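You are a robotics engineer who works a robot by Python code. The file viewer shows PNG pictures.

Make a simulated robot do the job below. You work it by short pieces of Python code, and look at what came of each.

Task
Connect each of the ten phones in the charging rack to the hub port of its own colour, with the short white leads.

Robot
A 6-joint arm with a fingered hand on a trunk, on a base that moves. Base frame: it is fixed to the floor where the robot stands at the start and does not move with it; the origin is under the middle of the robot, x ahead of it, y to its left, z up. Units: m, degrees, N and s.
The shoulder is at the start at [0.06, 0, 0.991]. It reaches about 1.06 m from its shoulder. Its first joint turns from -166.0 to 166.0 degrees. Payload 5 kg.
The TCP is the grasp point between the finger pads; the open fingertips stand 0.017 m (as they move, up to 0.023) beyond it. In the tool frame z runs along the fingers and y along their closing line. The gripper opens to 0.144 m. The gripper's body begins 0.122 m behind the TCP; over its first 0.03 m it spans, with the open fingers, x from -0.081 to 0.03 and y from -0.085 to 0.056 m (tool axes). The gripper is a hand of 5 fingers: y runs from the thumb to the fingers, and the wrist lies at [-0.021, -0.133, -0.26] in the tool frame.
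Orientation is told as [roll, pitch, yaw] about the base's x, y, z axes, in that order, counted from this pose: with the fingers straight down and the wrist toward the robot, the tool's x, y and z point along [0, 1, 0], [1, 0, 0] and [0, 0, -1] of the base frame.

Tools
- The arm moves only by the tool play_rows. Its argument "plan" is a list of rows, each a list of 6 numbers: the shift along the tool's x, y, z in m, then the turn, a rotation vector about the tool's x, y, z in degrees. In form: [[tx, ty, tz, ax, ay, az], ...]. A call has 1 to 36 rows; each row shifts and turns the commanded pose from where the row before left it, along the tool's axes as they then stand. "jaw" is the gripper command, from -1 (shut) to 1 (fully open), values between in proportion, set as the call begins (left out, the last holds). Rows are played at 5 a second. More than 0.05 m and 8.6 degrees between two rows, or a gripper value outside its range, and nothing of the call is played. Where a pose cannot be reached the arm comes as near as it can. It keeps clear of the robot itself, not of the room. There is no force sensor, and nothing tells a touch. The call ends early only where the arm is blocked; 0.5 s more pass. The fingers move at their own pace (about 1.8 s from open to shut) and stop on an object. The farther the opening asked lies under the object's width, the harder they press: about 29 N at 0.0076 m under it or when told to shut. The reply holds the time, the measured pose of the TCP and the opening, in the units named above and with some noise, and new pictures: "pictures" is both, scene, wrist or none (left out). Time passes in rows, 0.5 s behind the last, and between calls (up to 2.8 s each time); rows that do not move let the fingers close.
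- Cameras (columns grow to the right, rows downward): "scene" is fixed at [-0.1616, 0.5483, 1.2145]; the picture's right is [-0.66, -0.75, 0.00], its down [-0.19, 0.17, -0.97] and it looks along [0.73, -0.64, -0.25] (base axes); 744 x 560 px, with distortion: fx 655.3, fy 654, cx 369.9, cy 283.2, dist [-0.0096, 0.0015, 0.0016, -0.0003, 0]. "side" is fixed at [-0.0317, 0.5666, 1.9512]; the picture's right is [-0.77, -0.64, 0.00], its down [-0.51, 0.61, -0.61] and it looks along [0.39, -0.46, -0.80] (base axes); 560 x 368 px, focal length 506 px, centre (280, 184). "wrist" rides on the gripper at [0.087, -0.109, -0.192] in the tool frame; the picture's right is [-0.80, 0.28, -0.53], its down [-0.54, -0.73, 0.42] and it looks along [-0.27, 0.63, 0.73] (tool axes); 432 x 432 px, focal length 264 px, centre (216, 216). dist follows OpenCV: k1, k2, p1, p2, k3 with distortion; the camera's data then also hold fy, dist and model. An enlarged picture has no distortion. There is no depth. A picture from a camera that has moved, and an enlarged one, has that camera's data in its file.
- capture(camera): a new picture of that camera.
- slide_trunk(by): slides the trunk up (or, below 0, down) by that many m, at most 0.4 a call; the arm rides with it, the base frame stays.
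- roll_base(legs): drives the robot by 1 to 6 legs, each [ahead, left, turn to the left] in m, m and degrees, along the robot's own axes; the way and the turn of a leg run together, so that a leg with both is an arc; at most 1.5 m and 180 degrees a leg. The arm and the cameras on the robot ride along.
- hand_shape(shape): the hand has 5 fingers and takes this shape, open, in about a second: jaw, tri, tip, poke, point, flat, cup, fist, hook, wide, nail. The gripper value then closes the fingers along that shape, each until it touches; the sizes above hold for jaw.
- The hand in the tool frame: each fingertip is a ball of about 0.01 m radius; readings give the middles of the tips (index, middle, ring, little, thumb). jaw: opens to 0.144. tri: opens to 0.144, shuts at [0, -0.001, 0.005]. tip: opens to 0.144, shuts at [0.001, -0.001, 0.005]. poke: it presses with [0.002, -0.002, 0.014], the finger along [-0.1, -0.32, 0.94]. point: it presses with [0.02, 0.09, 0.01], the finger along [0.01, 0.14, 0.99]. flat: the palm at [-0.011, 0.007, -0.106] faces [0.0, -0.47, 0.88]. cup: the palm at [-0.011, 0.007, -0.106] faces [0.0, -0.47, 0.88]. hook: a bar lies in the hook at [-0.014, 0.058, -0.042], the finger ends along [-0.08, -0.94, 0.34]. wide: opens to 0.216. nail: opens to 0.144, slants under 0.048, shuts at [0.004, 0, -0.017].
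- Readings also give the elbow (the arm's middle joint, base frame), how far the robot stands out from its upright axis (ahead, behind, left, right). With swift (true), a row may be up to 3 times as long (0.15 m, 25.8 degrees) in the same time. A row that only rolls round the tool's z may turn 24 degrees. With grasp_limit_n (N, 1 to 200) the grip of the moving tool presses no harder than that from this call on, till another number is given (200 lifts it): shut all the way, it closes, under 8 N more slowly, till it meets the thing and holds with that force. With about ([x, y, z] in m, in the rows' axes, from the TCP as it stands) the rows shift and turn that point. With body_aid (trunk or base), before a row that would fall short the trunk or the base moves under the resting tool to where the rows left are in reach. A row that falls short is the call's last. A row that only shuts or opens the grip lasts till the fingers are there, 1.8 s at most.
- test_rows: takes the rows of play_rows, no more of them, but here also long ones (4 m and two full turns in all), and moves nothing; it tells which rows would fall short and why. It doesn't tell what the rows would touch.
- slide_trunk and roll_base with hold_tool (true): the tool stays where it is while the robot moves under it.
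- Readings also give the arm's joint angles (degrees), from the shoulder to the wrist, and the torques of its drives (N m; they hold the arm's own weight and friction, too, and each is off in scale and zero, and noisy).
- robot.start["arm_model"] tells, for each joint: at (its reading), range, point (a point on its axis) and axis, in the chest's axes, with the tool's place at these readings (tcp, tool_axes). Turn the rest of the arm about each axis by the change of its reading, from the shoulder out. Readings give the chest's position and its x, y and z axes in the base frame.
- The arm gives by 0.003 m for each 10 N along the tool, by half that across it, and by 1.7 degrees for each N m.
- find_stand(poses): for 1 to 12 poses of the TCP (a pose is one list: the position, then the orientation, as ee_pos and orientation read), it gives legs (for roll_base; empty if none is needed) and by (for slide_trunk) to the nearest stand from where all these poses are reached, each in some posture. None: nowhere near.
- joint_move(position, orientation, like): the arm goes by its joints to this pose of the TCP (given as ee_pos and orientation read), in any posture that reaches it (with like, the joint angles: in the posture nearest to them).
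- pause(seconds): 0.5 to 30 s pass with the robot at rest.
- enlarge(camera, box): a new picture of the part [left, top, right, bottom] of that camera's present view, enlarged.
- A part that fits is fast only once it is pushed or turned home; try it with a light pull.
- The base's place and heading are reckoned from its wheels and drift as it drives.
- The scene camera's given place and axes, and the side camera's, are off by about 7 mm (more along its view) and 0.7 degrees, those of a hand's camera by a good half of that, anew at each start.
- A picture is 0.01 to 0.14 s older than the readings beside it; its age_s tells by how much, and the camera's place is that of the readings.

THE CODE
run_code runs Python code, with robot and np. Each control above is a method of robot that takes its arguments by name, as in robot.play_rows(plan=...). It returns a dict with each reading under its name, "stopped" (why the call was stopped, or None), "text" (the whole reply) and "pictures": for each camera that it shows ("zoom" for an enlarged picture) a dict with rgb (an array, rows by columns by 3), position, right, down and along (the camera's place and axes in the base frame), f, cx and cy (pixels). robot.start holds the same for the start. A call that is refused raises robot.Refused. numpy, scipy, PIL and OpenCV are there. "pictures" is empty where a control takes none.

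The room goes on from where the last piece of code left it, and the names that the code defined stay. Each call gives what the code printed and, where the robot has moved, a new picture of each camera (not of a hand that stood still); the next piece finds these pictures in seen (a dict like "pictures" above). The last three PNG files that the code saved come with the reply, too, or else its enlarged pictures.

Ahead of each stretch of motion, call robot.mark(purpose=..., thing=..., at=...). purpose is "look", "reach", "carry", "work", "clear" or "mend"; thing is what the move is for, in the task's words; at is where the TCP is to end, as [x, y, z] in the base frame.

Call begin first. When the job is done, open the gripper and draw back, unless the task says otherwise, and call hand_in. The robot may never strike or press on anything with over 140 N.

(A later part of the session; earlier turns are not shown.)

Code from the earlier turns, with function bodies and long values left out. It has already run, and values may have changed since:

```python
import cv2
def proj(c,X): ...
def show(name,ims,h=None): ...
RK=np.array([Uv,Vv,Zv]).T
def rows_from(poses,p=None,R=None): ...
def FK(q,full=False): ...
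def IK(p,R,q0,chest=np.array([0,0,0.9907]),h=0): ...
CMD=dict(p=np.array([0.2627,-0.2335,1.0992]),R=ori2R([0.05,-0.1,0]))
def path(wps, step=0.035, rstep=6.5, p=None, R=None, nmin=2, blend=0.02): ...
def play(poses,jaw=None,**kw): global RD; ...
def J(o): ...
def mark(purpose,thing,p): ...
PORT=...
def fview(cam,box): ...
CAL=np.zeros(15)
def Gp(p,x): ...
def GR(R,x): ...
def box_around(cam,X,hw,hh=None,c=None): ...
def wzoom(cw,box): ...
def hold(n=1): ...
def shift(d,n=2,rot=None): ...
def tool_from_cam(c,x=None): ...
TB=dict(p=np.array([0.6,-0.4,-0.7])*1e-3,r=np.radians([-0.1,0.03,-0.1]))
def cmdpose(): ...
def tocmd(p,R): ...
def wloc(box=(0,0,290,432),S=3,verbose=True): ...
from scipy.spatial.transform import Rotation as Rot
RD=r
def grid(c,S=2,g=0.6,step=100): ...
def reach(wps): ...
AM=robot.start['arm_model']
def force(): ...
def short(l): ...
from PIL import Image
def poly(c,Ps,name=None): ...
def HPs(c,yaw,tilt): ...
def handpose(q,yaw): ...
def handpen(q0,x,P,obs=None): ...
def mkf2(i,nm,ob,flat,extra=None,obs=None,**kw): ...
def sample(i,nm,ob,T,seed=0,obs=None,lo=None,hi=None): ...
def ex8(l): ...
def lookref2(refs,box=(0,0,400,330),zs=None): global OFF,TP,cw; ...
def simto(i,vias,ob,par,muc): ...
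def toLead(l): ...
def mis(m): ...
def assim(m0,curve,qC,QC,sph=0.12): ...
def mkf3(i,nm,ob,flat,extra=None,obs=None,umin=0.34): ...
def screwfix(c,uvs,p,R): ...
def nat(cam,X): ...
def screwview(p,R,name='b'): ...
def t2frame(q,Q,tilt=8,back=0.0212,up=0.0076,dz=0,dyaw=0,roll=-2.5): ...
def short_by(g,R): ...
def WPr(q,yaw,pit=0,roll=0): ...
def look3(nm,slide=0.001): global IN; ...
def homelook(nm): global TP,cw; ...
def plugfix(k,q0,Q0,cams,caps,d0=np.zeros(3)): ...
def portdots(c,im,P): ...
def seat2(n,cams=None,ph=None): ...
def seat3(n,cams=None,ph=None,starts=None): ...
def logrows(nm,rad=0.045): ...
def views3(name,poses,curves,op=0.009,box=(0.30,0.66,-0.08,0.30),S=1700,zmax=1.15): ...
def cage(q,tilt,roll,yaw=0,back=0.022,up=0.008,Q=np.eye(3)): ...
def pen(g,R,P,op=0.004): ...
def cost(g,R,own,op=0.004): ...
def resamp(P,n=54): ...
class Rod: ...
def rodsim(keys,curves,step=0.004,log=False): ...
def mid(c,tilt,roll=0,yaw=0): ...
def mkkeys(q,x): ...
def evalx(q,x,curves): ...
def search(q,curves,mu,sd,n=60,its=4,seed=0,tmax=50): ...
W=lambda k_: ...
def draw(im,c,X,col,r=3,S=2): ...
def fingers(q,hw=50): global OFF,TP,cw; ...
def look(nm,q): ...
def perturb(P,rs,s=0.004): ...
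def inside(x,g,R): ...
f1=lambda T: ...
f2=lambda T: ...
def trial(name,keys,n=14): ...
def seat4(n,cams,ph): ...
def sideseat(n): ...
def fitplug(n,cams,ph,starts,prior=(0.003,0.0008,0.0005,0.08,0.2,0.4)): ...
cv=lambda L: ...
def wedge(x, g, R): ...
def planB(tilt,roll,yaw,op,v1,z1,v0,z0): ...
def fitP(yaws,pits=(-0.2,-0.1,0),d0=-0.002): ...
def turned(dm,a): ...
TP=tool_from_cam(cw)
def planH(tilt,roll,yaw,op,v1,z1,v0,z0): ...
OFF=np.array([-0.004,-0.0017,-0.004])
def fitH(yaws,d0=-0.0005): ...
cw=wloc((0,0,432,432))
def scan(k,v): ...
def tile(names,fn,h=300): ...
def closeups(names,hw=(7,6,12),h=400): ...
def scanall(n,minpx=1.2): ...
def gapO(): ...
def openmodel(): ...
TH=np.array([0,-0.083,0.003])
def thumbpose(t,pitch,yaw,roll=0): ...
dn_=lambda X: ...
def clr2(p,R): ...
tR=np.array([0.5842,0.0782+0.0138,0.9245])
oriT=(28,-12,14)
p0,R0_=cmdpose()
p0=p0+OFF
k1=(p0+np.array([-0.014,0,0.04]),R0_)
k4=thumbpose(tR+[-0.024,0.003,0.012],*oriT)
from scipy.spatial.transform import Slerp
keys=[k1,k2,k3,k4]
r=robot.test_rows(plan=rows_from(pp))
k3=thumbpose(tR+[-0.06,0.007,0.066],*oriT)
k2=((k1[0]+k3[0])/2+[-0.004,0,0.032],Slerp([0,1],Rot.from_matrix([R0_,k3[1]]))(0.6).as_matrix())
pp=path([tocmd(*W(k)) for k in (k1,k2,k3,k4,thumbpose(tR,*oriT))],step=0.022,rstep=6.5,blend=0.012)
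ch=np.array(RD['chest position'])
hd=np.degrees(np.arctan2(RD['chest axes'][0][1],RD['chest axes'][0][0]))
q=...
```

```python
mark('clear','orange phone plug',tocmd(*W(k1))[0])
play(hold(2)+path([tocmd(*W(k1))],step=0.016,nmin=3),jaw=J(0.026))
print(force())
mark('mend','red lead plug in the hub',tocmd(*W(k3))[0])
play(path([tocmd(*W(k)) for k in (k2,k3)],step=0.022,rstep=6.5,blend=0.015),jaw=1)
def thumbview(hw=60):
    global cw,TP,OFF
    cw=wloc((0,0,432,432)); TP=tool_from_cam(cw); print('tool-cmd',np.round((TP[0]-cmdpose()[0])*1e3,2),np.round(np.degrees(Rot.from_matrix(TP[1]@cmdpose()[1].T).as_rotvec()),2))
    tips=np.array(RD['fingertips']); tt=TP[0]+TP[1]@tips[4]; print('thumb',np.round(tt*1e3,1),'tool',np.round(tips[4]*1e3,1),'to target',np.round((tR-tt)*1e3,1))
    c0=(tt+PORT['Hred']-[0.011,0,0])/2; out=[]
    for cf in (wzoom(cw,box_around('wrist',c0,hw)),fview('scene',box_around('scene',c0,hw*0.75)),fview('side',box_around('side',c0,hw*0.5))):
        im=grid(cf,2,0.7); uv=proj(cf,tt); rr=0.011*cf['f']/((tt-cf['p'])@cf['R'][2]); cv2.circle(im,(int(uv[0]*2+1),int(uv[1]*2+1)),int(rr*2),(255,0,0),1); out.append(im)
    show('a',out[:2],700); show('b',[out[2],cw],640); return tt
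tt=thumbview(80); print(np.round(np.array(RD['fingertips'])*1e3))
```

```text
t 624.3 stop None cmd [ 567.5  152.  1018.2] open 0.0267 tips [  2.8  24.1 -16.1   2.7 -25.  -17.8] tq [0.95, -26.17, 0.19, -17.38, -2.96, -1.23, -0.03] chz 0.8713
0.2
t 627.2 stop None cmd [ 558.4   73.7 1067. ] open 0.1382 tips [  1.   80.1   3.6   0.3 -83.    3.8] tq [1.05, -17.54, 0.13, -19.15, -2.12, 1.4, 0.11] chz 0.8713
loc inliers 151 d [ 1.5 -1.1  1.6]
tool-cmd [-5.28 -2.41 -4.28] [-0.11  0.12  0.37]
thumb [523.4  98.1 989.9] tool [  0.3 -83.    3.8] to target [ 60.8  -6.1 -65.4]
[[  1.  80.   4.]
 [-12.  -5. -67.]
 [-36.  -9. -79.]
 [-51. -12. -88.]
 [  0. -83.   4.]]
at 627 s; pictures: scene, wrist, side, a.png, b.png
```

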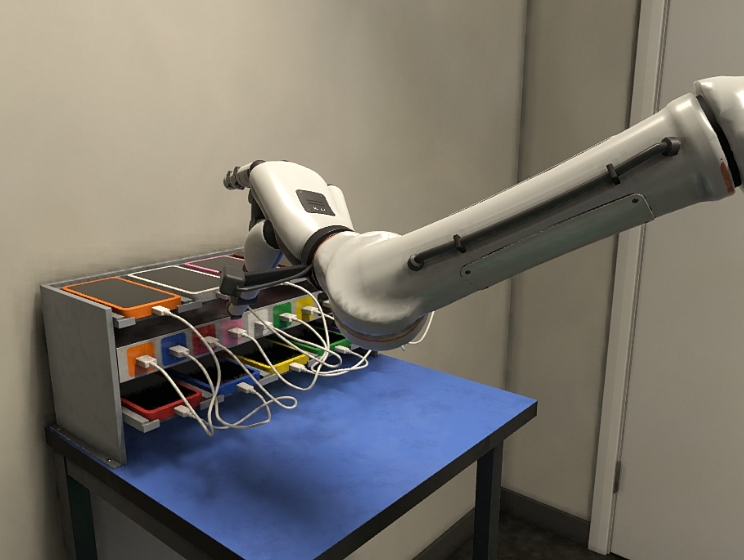

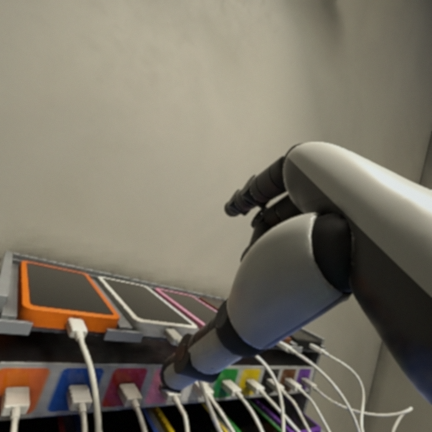

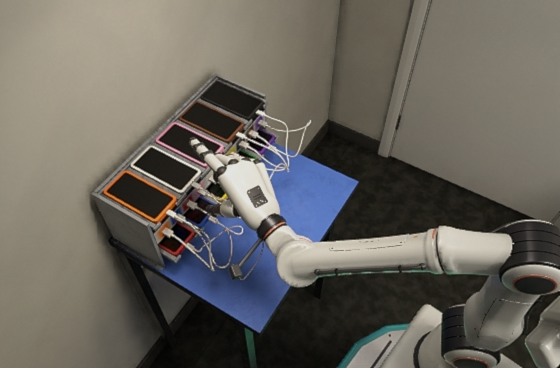

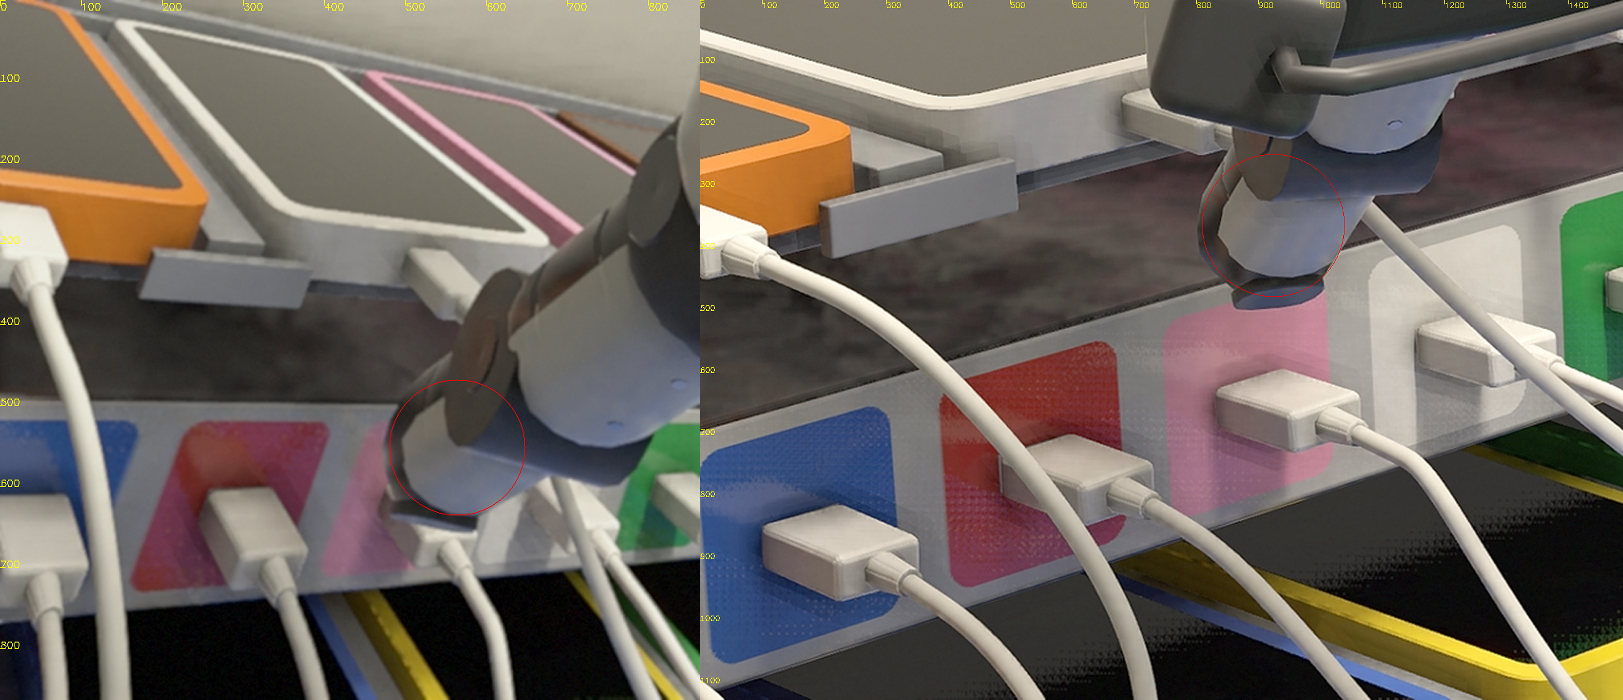

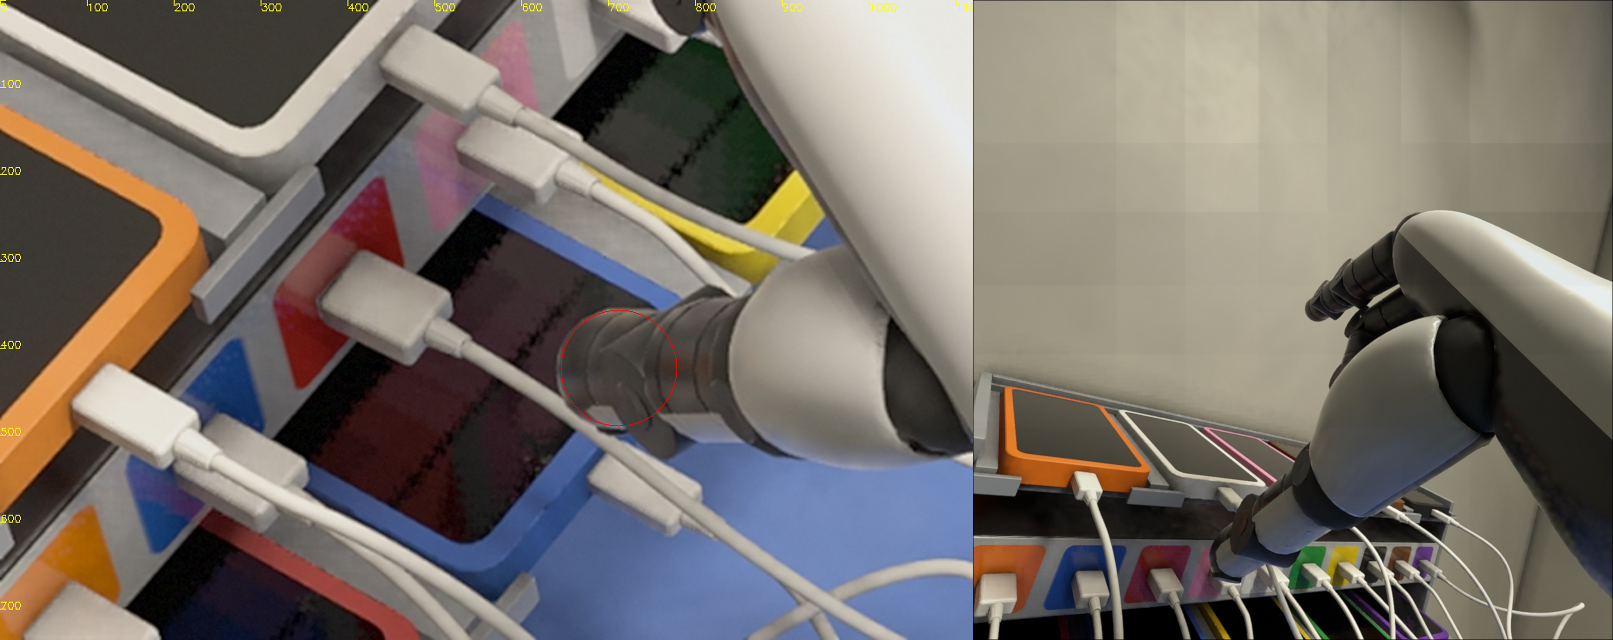

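```python
seat3('Porange'); seat3('Hred'); seat3('Hpink'); seat3('Hblue')
tR=np.array([0.5836,0.0919,0.9245])
def tothumb(t): return (CMD['p']+RK@(np.array(t)-tt),CMD['R'])
a1=tothumb(tR+[-0.028,0.004,0.016]); a2=tothumb(tR+[-0.005,0.0008,0.0008])
print(robot.test_rows(plan=rows_from([a1,a2]))['text'][:60])
mark('mend','red lead plug in the hub',a2[0])
play(path([a1,a2],step=0.016,blend=0.008))
T0=np.array(RD['joint torques']); tt=thumbview(40)
```

```text
Porange front - port [ 0.4   0.18 -0.1 ] [ 1.9 -0.9 -0.1] phone [-0.65 -0.49  0.08] 95
Hred front - port [-0.43  0.05 -0.12] [ 0.1 -1.9  2.7] phone [0. 0. 0.] 89
Hpink front - port [-0.01  0.16  0.05] [-0.2 -0.   0.2] phone [0. 0. 0.] 66
Hblue front - port [-0.1   0.28 -0.1 ] [ 1.7 -2.1  0.3] phone [0. 0. 0.] 94
every row is in reach
fingertips at the last pose, as now be
t 628.8 stop None cmd [ 613.8   68.4 1002.1] open 0.1382 tips [  1.   80.1   3.6   0.3 -83.    3.8] tq [0.84, -22.17, 0.29, -18.14, -1.85, 1.84, -0.02] chz 0.8713
loc inliers 156 d [ 0.6 -0.9  1.2]
tool-cmd [-4.54 -2.54 -4.13] [0.04 0.02 0.31]
thumb [579.6  92.9 925.1] tool [  0.3 -83.    3.8] to target [ 4.  -1.  -0.6]
at 629 s; pictures: scene, wrist, side, a.png, b.png
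```

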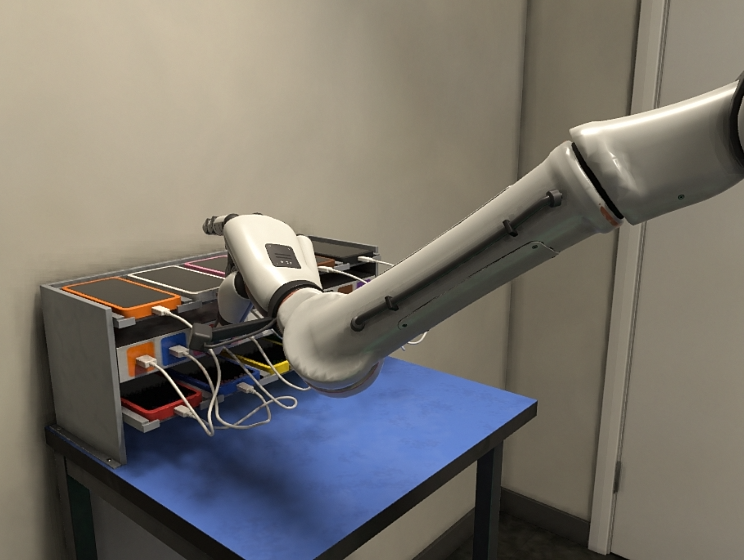

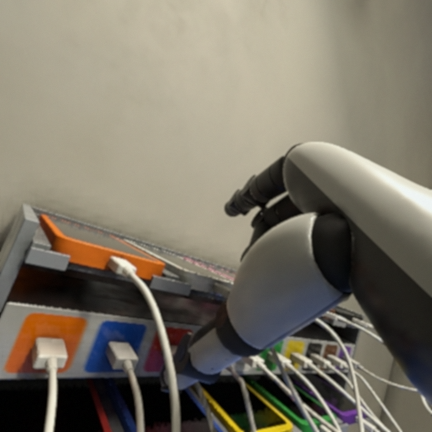

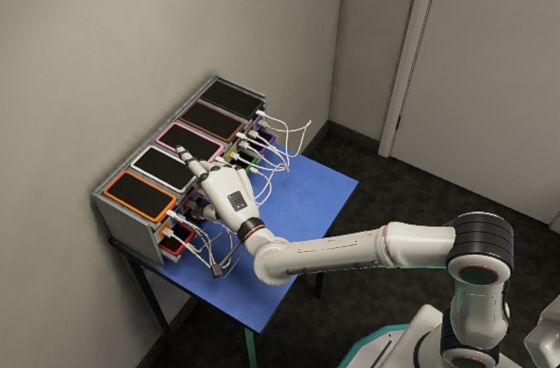

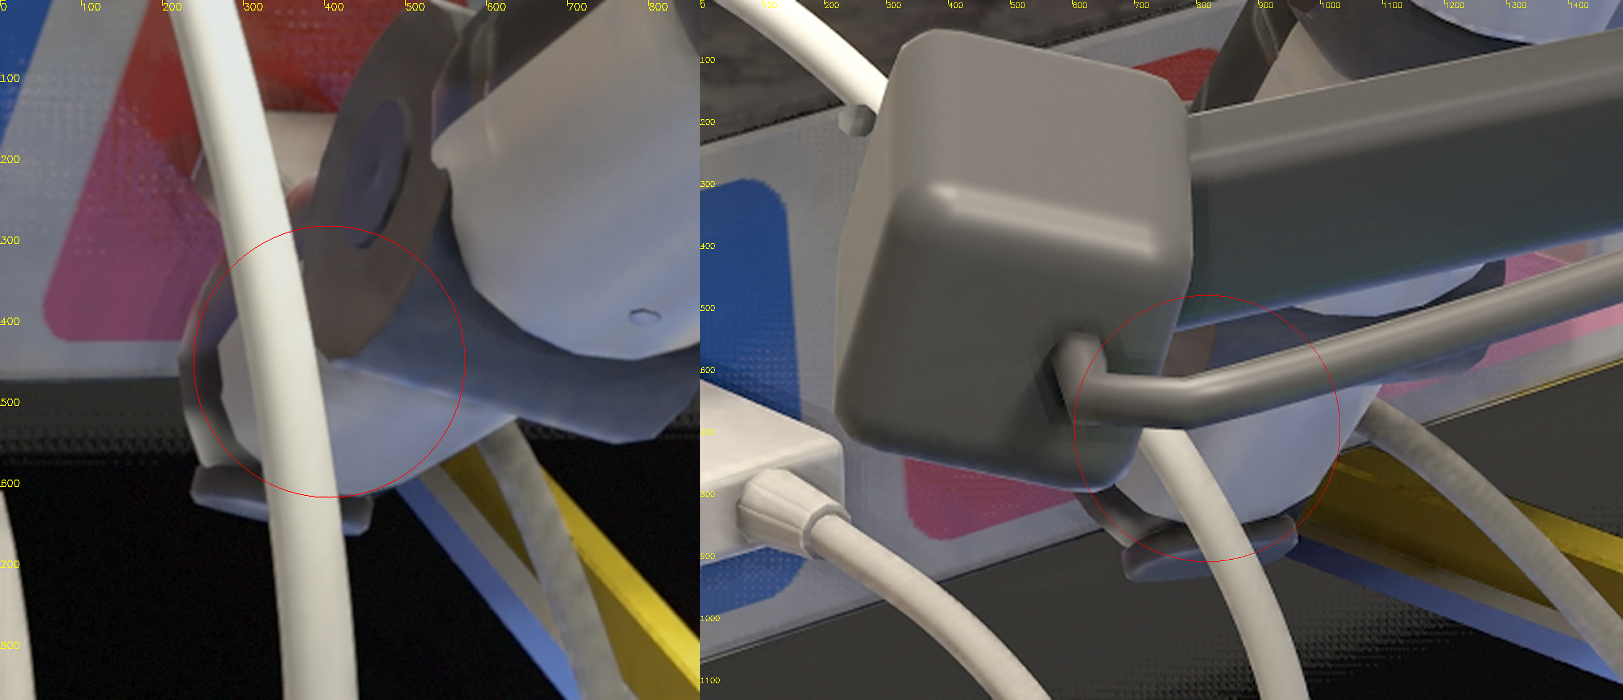

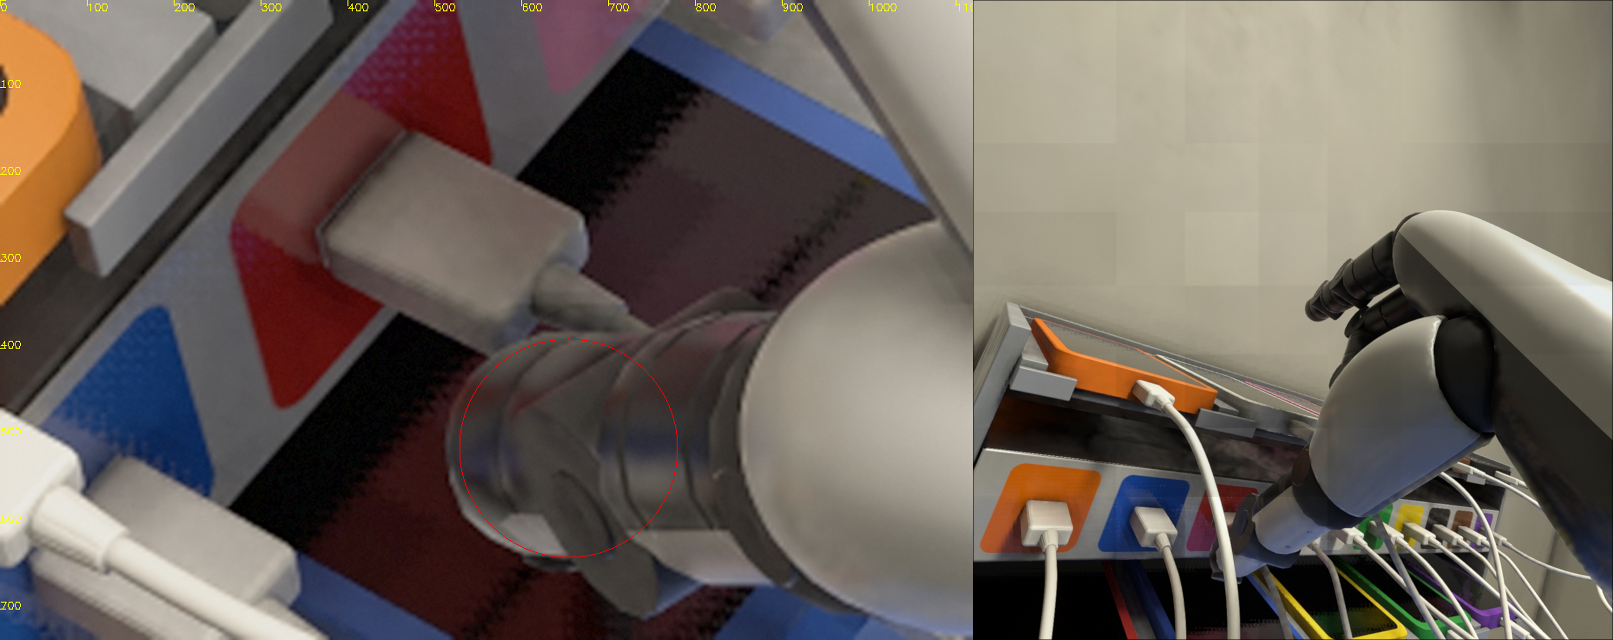

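```python
def fitR():
    c=fview('side',box_around('side',PORT['Hred']-[0.012,0,0],14))
    q2,Q2,im=fitplug('Hred',[c],np.zeros(3),[[-0.0003,0.0002,0,0,p,y] for p in (-0.04,0.0) for y in (0,0.05)],prior=(0.003,0.0002,0.00003,0.02,0.02,0.4)); return c,im[0]
cR0,iR0=fitR()
b1=(CMD['p']+RK@np.array([0.003,-0.0012,-0.0003]),CMD['R']); b2=(CMD['p']+RK@np.array([0.0062,-0.0009,-0.0003]),CMD['R'])
mark('work','red lead plug in the hub',b2[0])
play(path([b1,b2],nmin=4,blend=0.001))
print(force()); tt=thumbview(40); cR1,iR1=fitR(); show('c',[cR0,cR1],620)
```

```text
Hred front - port [-0.82  0.08  0.  ] [-1.7  0.1  1.7] q [604.1  79.1 925. ] 32
t 629.7 stop None cmd [ 620.    67.6 1001.7] open 0.1382 tips [  1.   80.1   3.6   0.3 -83.    3.8] tq [1.26, -22.17, -0.34, -19.23, -1.85, 1.8, -0.03] chz 0.8713
3.4
loc inliers 138 d [-1.3 -2.3  0.6]
tool-cmd [-6.66 -2.75 -4.6 ] [ 0.07 -0.03  0.32]
thumb [583.8  91.8 924.3] tool [  0.3 -83.    3.8] to target [-0.2  0.1  0.2]
Hred front - port [-0.79  0.13  0.  ] [-1.6 -0.2  1.9] q [604.1  79.1 925. ] 29
at 630 s; pictures: scene, wrist, side, a.png, b.png, c.png
```

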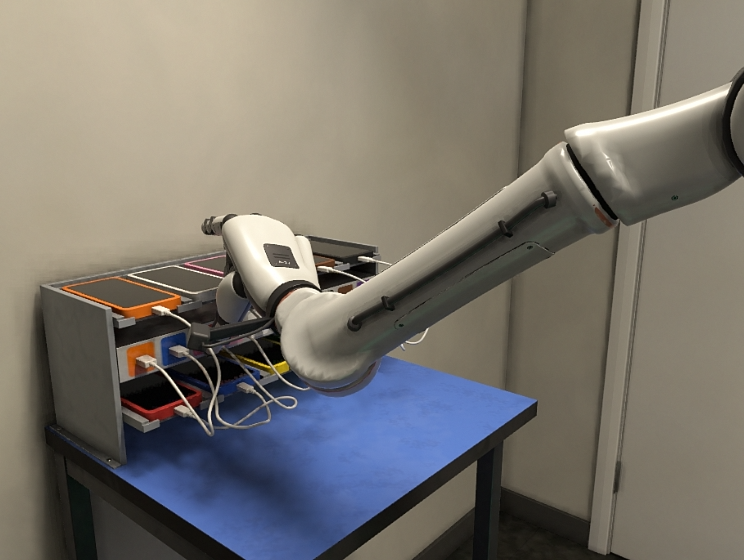

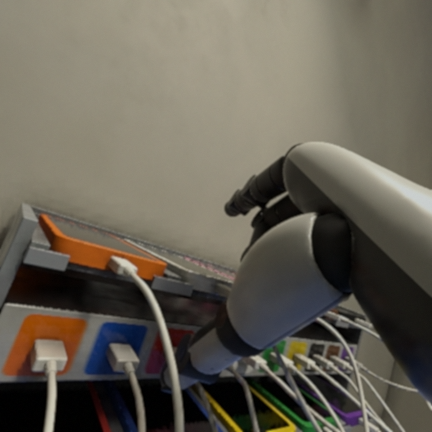

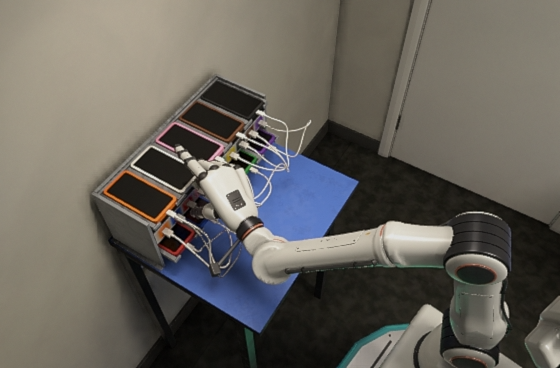

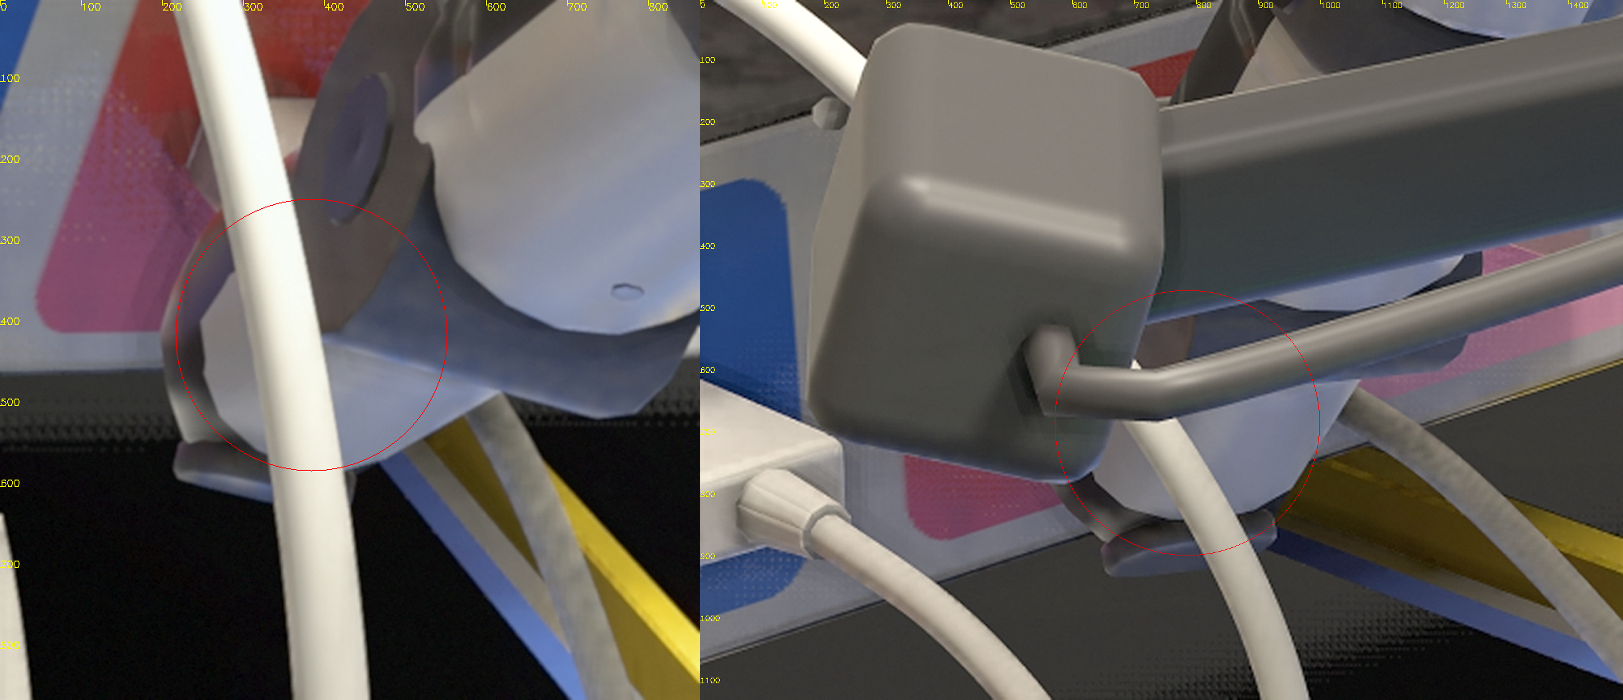

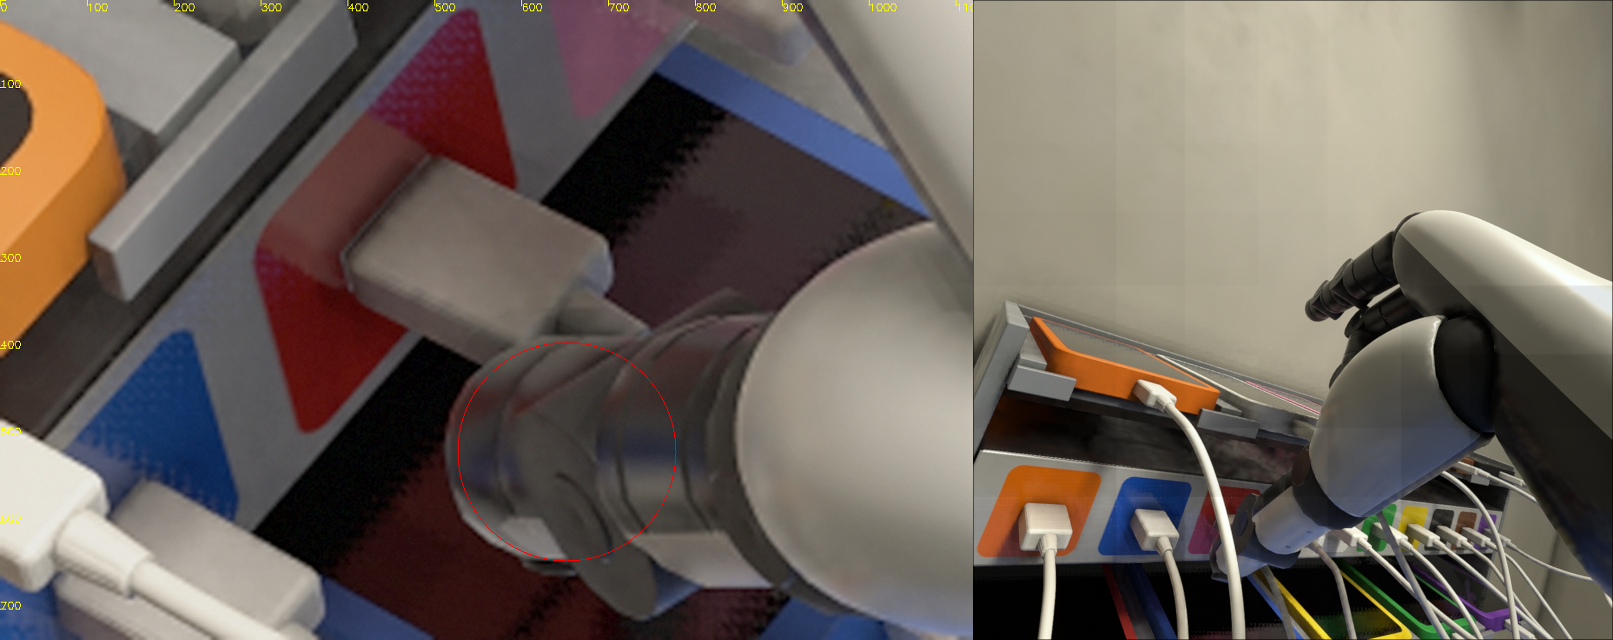

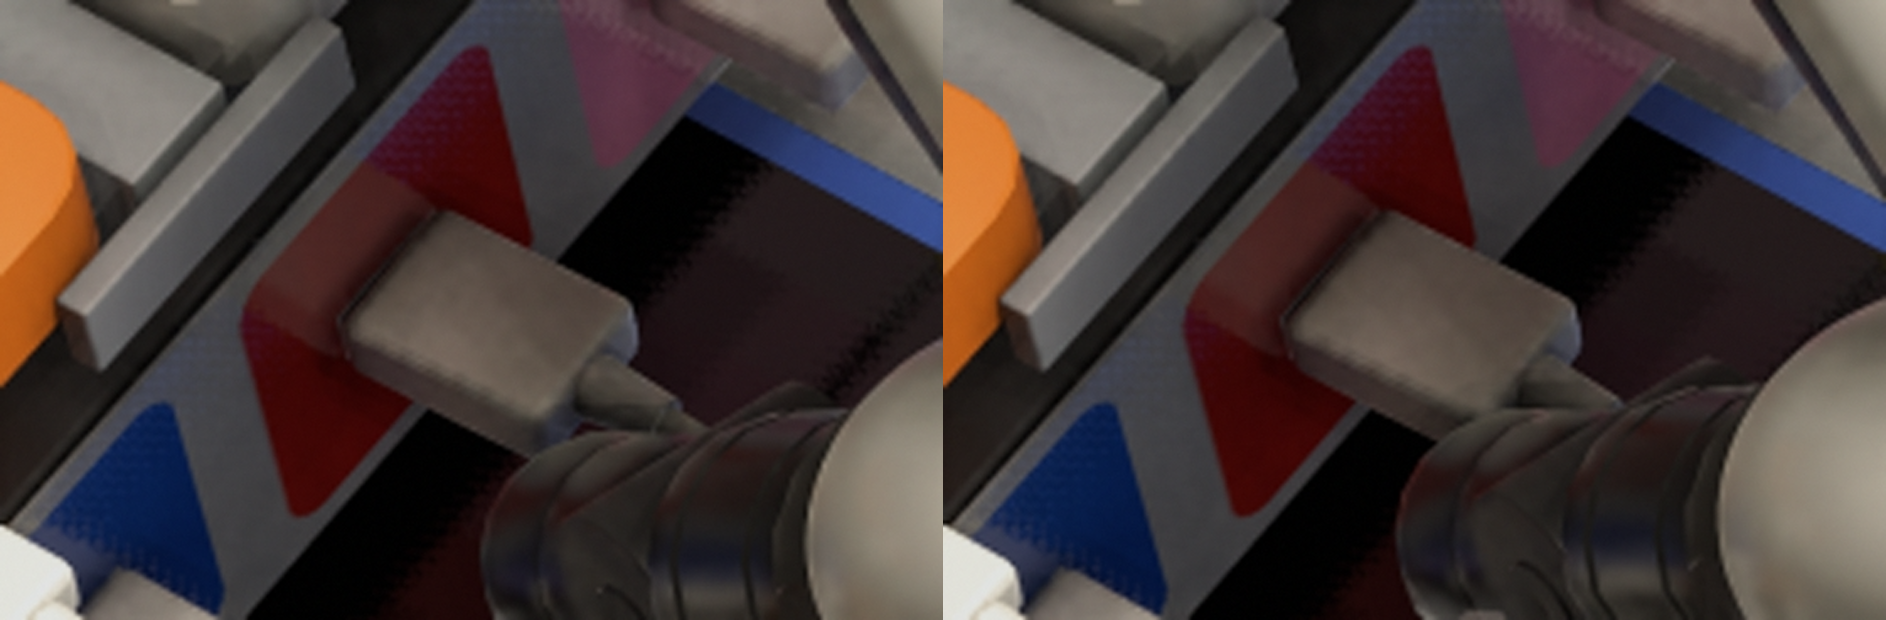

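```python
mark('work','red lead plug in the hub',CMD['p']+RK@np.array([0.0036,0.0003,0]))
play(shift([0.0036,0.0003,0],3))
print(force()); tt=thumbview(40); cR2,iR2=fitR(); show('c',[cR1,cR2],620)
```

```text
t 630.8 stop None cmd [ 623.6   67.9 1001.7] open 0.1368 tips [  1.   80.1   3.6  -0.3 -85.1   1.7] tq [1.92, -22.93, -0.44, -19.14, -1.92, 1.92, 0.06] chz 0.8713
2.9
loc inliers 150 d [-0.6 -1.8  1. ]
tool-cmd [-6.88 -2.31 -4.59] [0.25 0.57 0.4 ]
thumb [583.5  93.3 923.8] tool [ -0.3 -85.1   1.7] to target [ 0.1 -1.4  0.7]
Hred front - port [-0.09 -0.    0.  ] [-0.6 -0.   1.9] q [604.8  78.9 925. ] 25
at 635 s; pictures: scene, wrist, side, a.png, b.png, c.png
```

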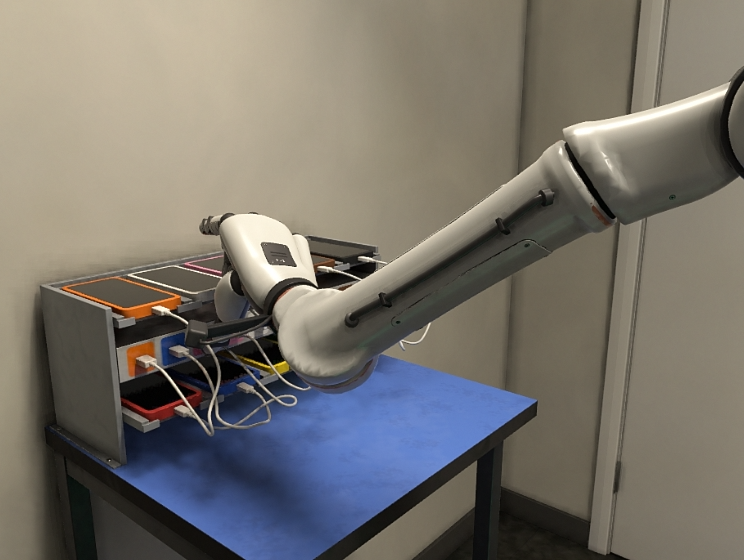

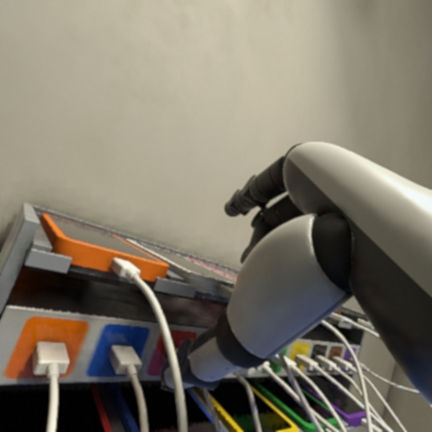

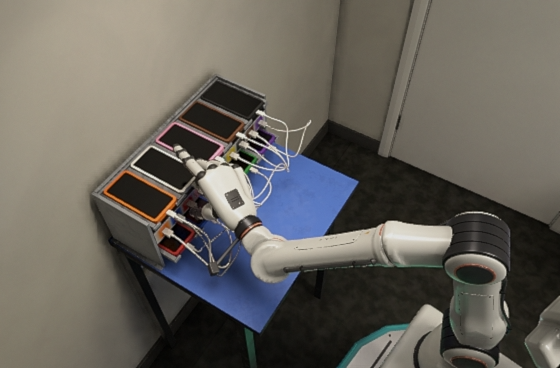

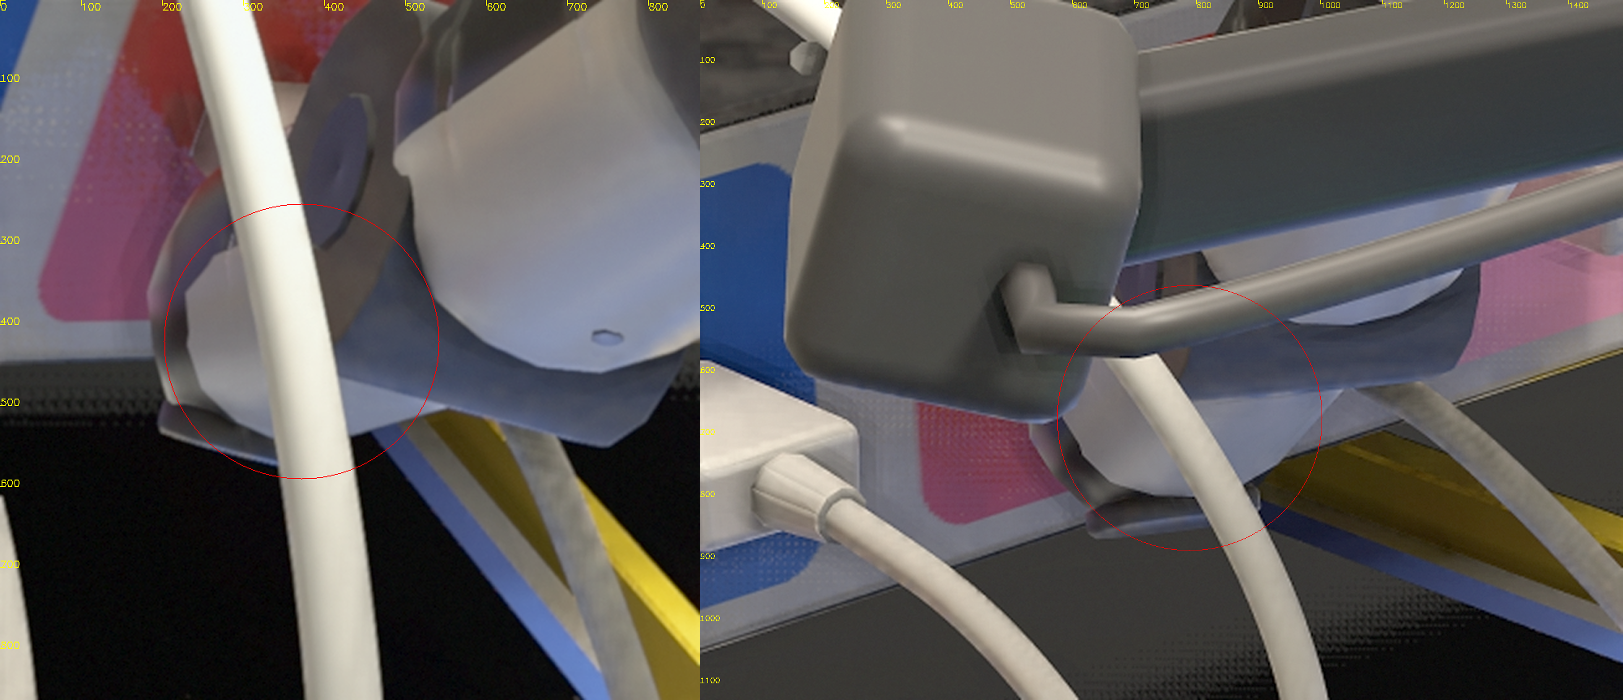

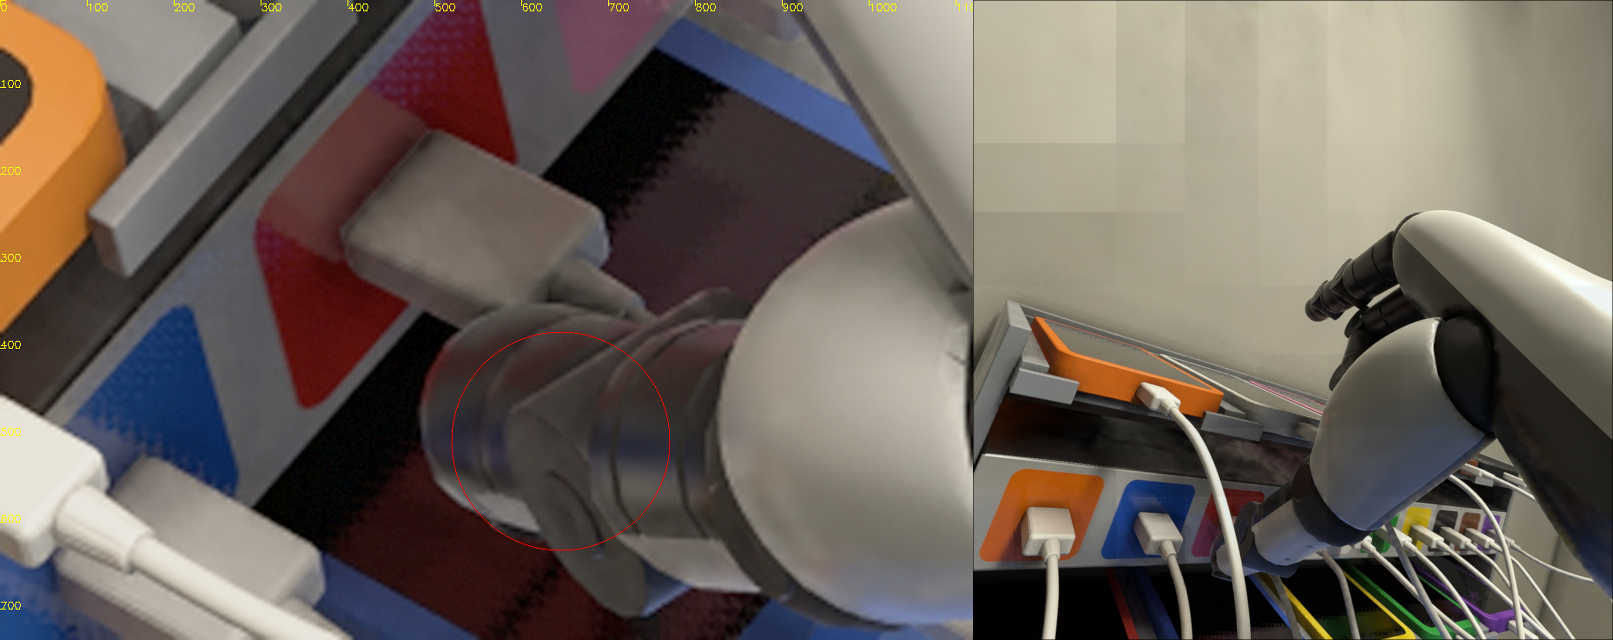

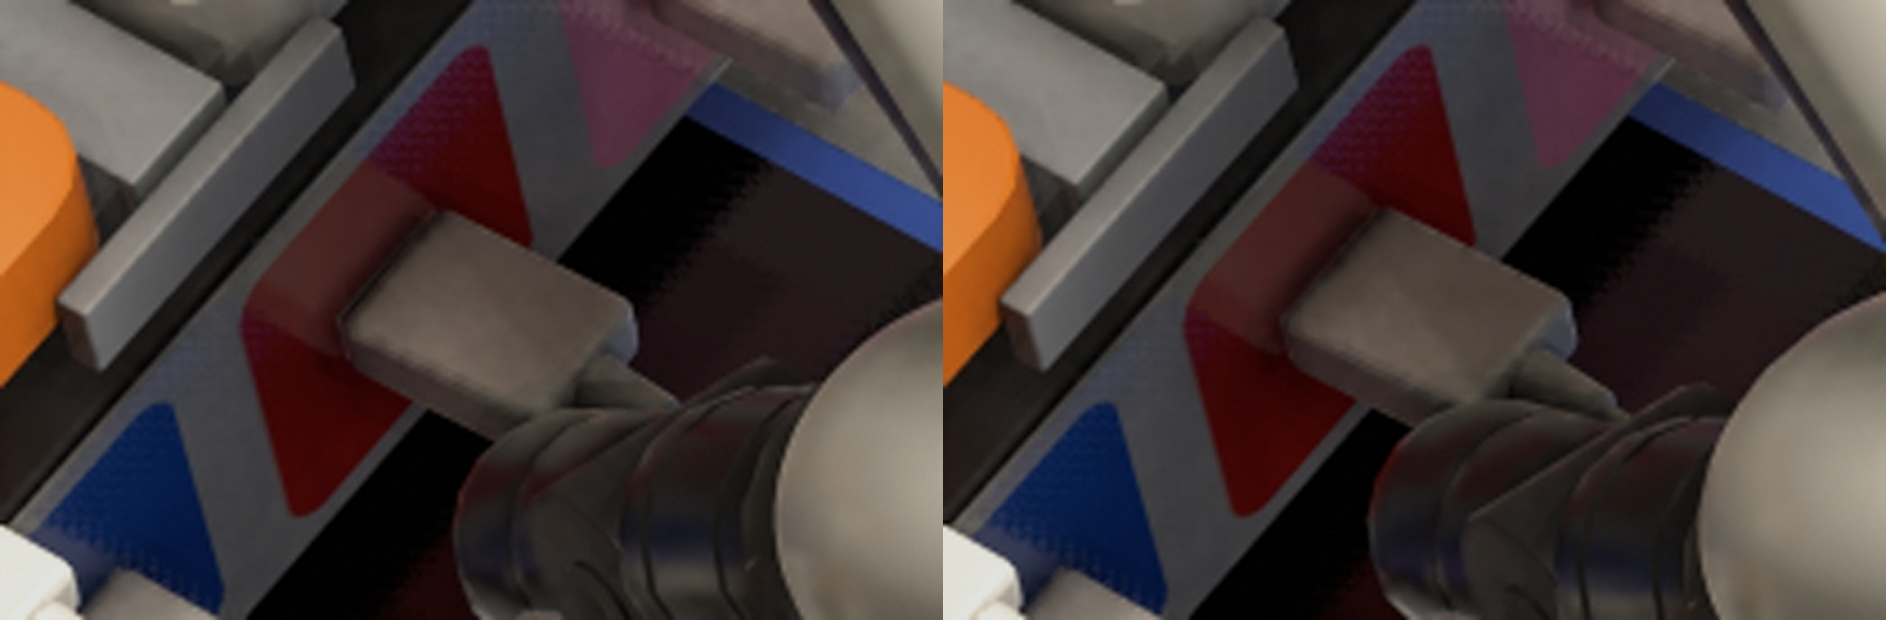

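```python
print(np.round(np.array(RD['fingertips'])*1e3,1)[4])
c1=(CMD['p']+RK@np.array([-0.012,0.0015,0.001]),CMD['R']); c3=tocmd(*W(k3))
mark('clear','red lead plug in the hub',c3[0])
play(path([c1,a1,c3],step=0.018,blend=0.006))
print(force())
IM={}
for n in ('Hred','Hblue','Hpink','Horange','Porange','Pwhite','Pred','Pblue'): IM[n]=seat3(n)
show('a',IM['Hred'],560); cw=wloc((0,0,432,432)); Image.fromarray(closeups(['Hblue','Hred'],hw=(9,8,14),h=380)).save('b.png')
```

```text
[ -0.3 -85.1   1.7]
t 636.8 stop None cmd [ 558.4   73.7 1067. ] open 0.1384 tips [  1.   80.1   3.6   0.4 -82.8   3.1] tq [0.96, -17.73, 0.31, -19.93, -2.05, 1.49, 0.13] chz 0.8713
9.2
Hred front - port [-0.26  0.03  0.15] [1.4 1.7 1.8] phone [0. 0. 0.] 84
Hblue front - port [-0.08  0.27 -0.11] [ 1.6 -2.1  0.3] phone [0. 0. 0.] 95
Hpink front - port [0.02 0.14 0.03] [-0.2 -0.   0.1] phone [0. 0. 0.] 66
Horange front - port [-0.13  0.37  0.05] [ 0.4 -1.  -0.1] phone [0. 0. 0.] 111
Porange front - port [ 0.4   0.18 -0.1 ] [ 1.9 -0.9 -0.1] phone [-0.65 -0.49  0.08] 95
Pwhite front - port [ 0.41  0.14 -0.23] [-0.3 -1.8  0.2] phone [-0.76 -0.22  0.06] 63
Pred front - port [0.44 0.29 0.  ] [ 0.4 -0.1  0.1] phone [ 0.86  0.5  -0.03] 93
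Pblue front - port [ 0.35  0.   -0.14] [ 0.4 -2.   0. ] phone [-1.17  0.56 -0.05] 86
loc inliers 148 d [ 0.4 -1.6  1.1]
at 637 s; pictures: scene, wrist, side, a.png, b.png
```

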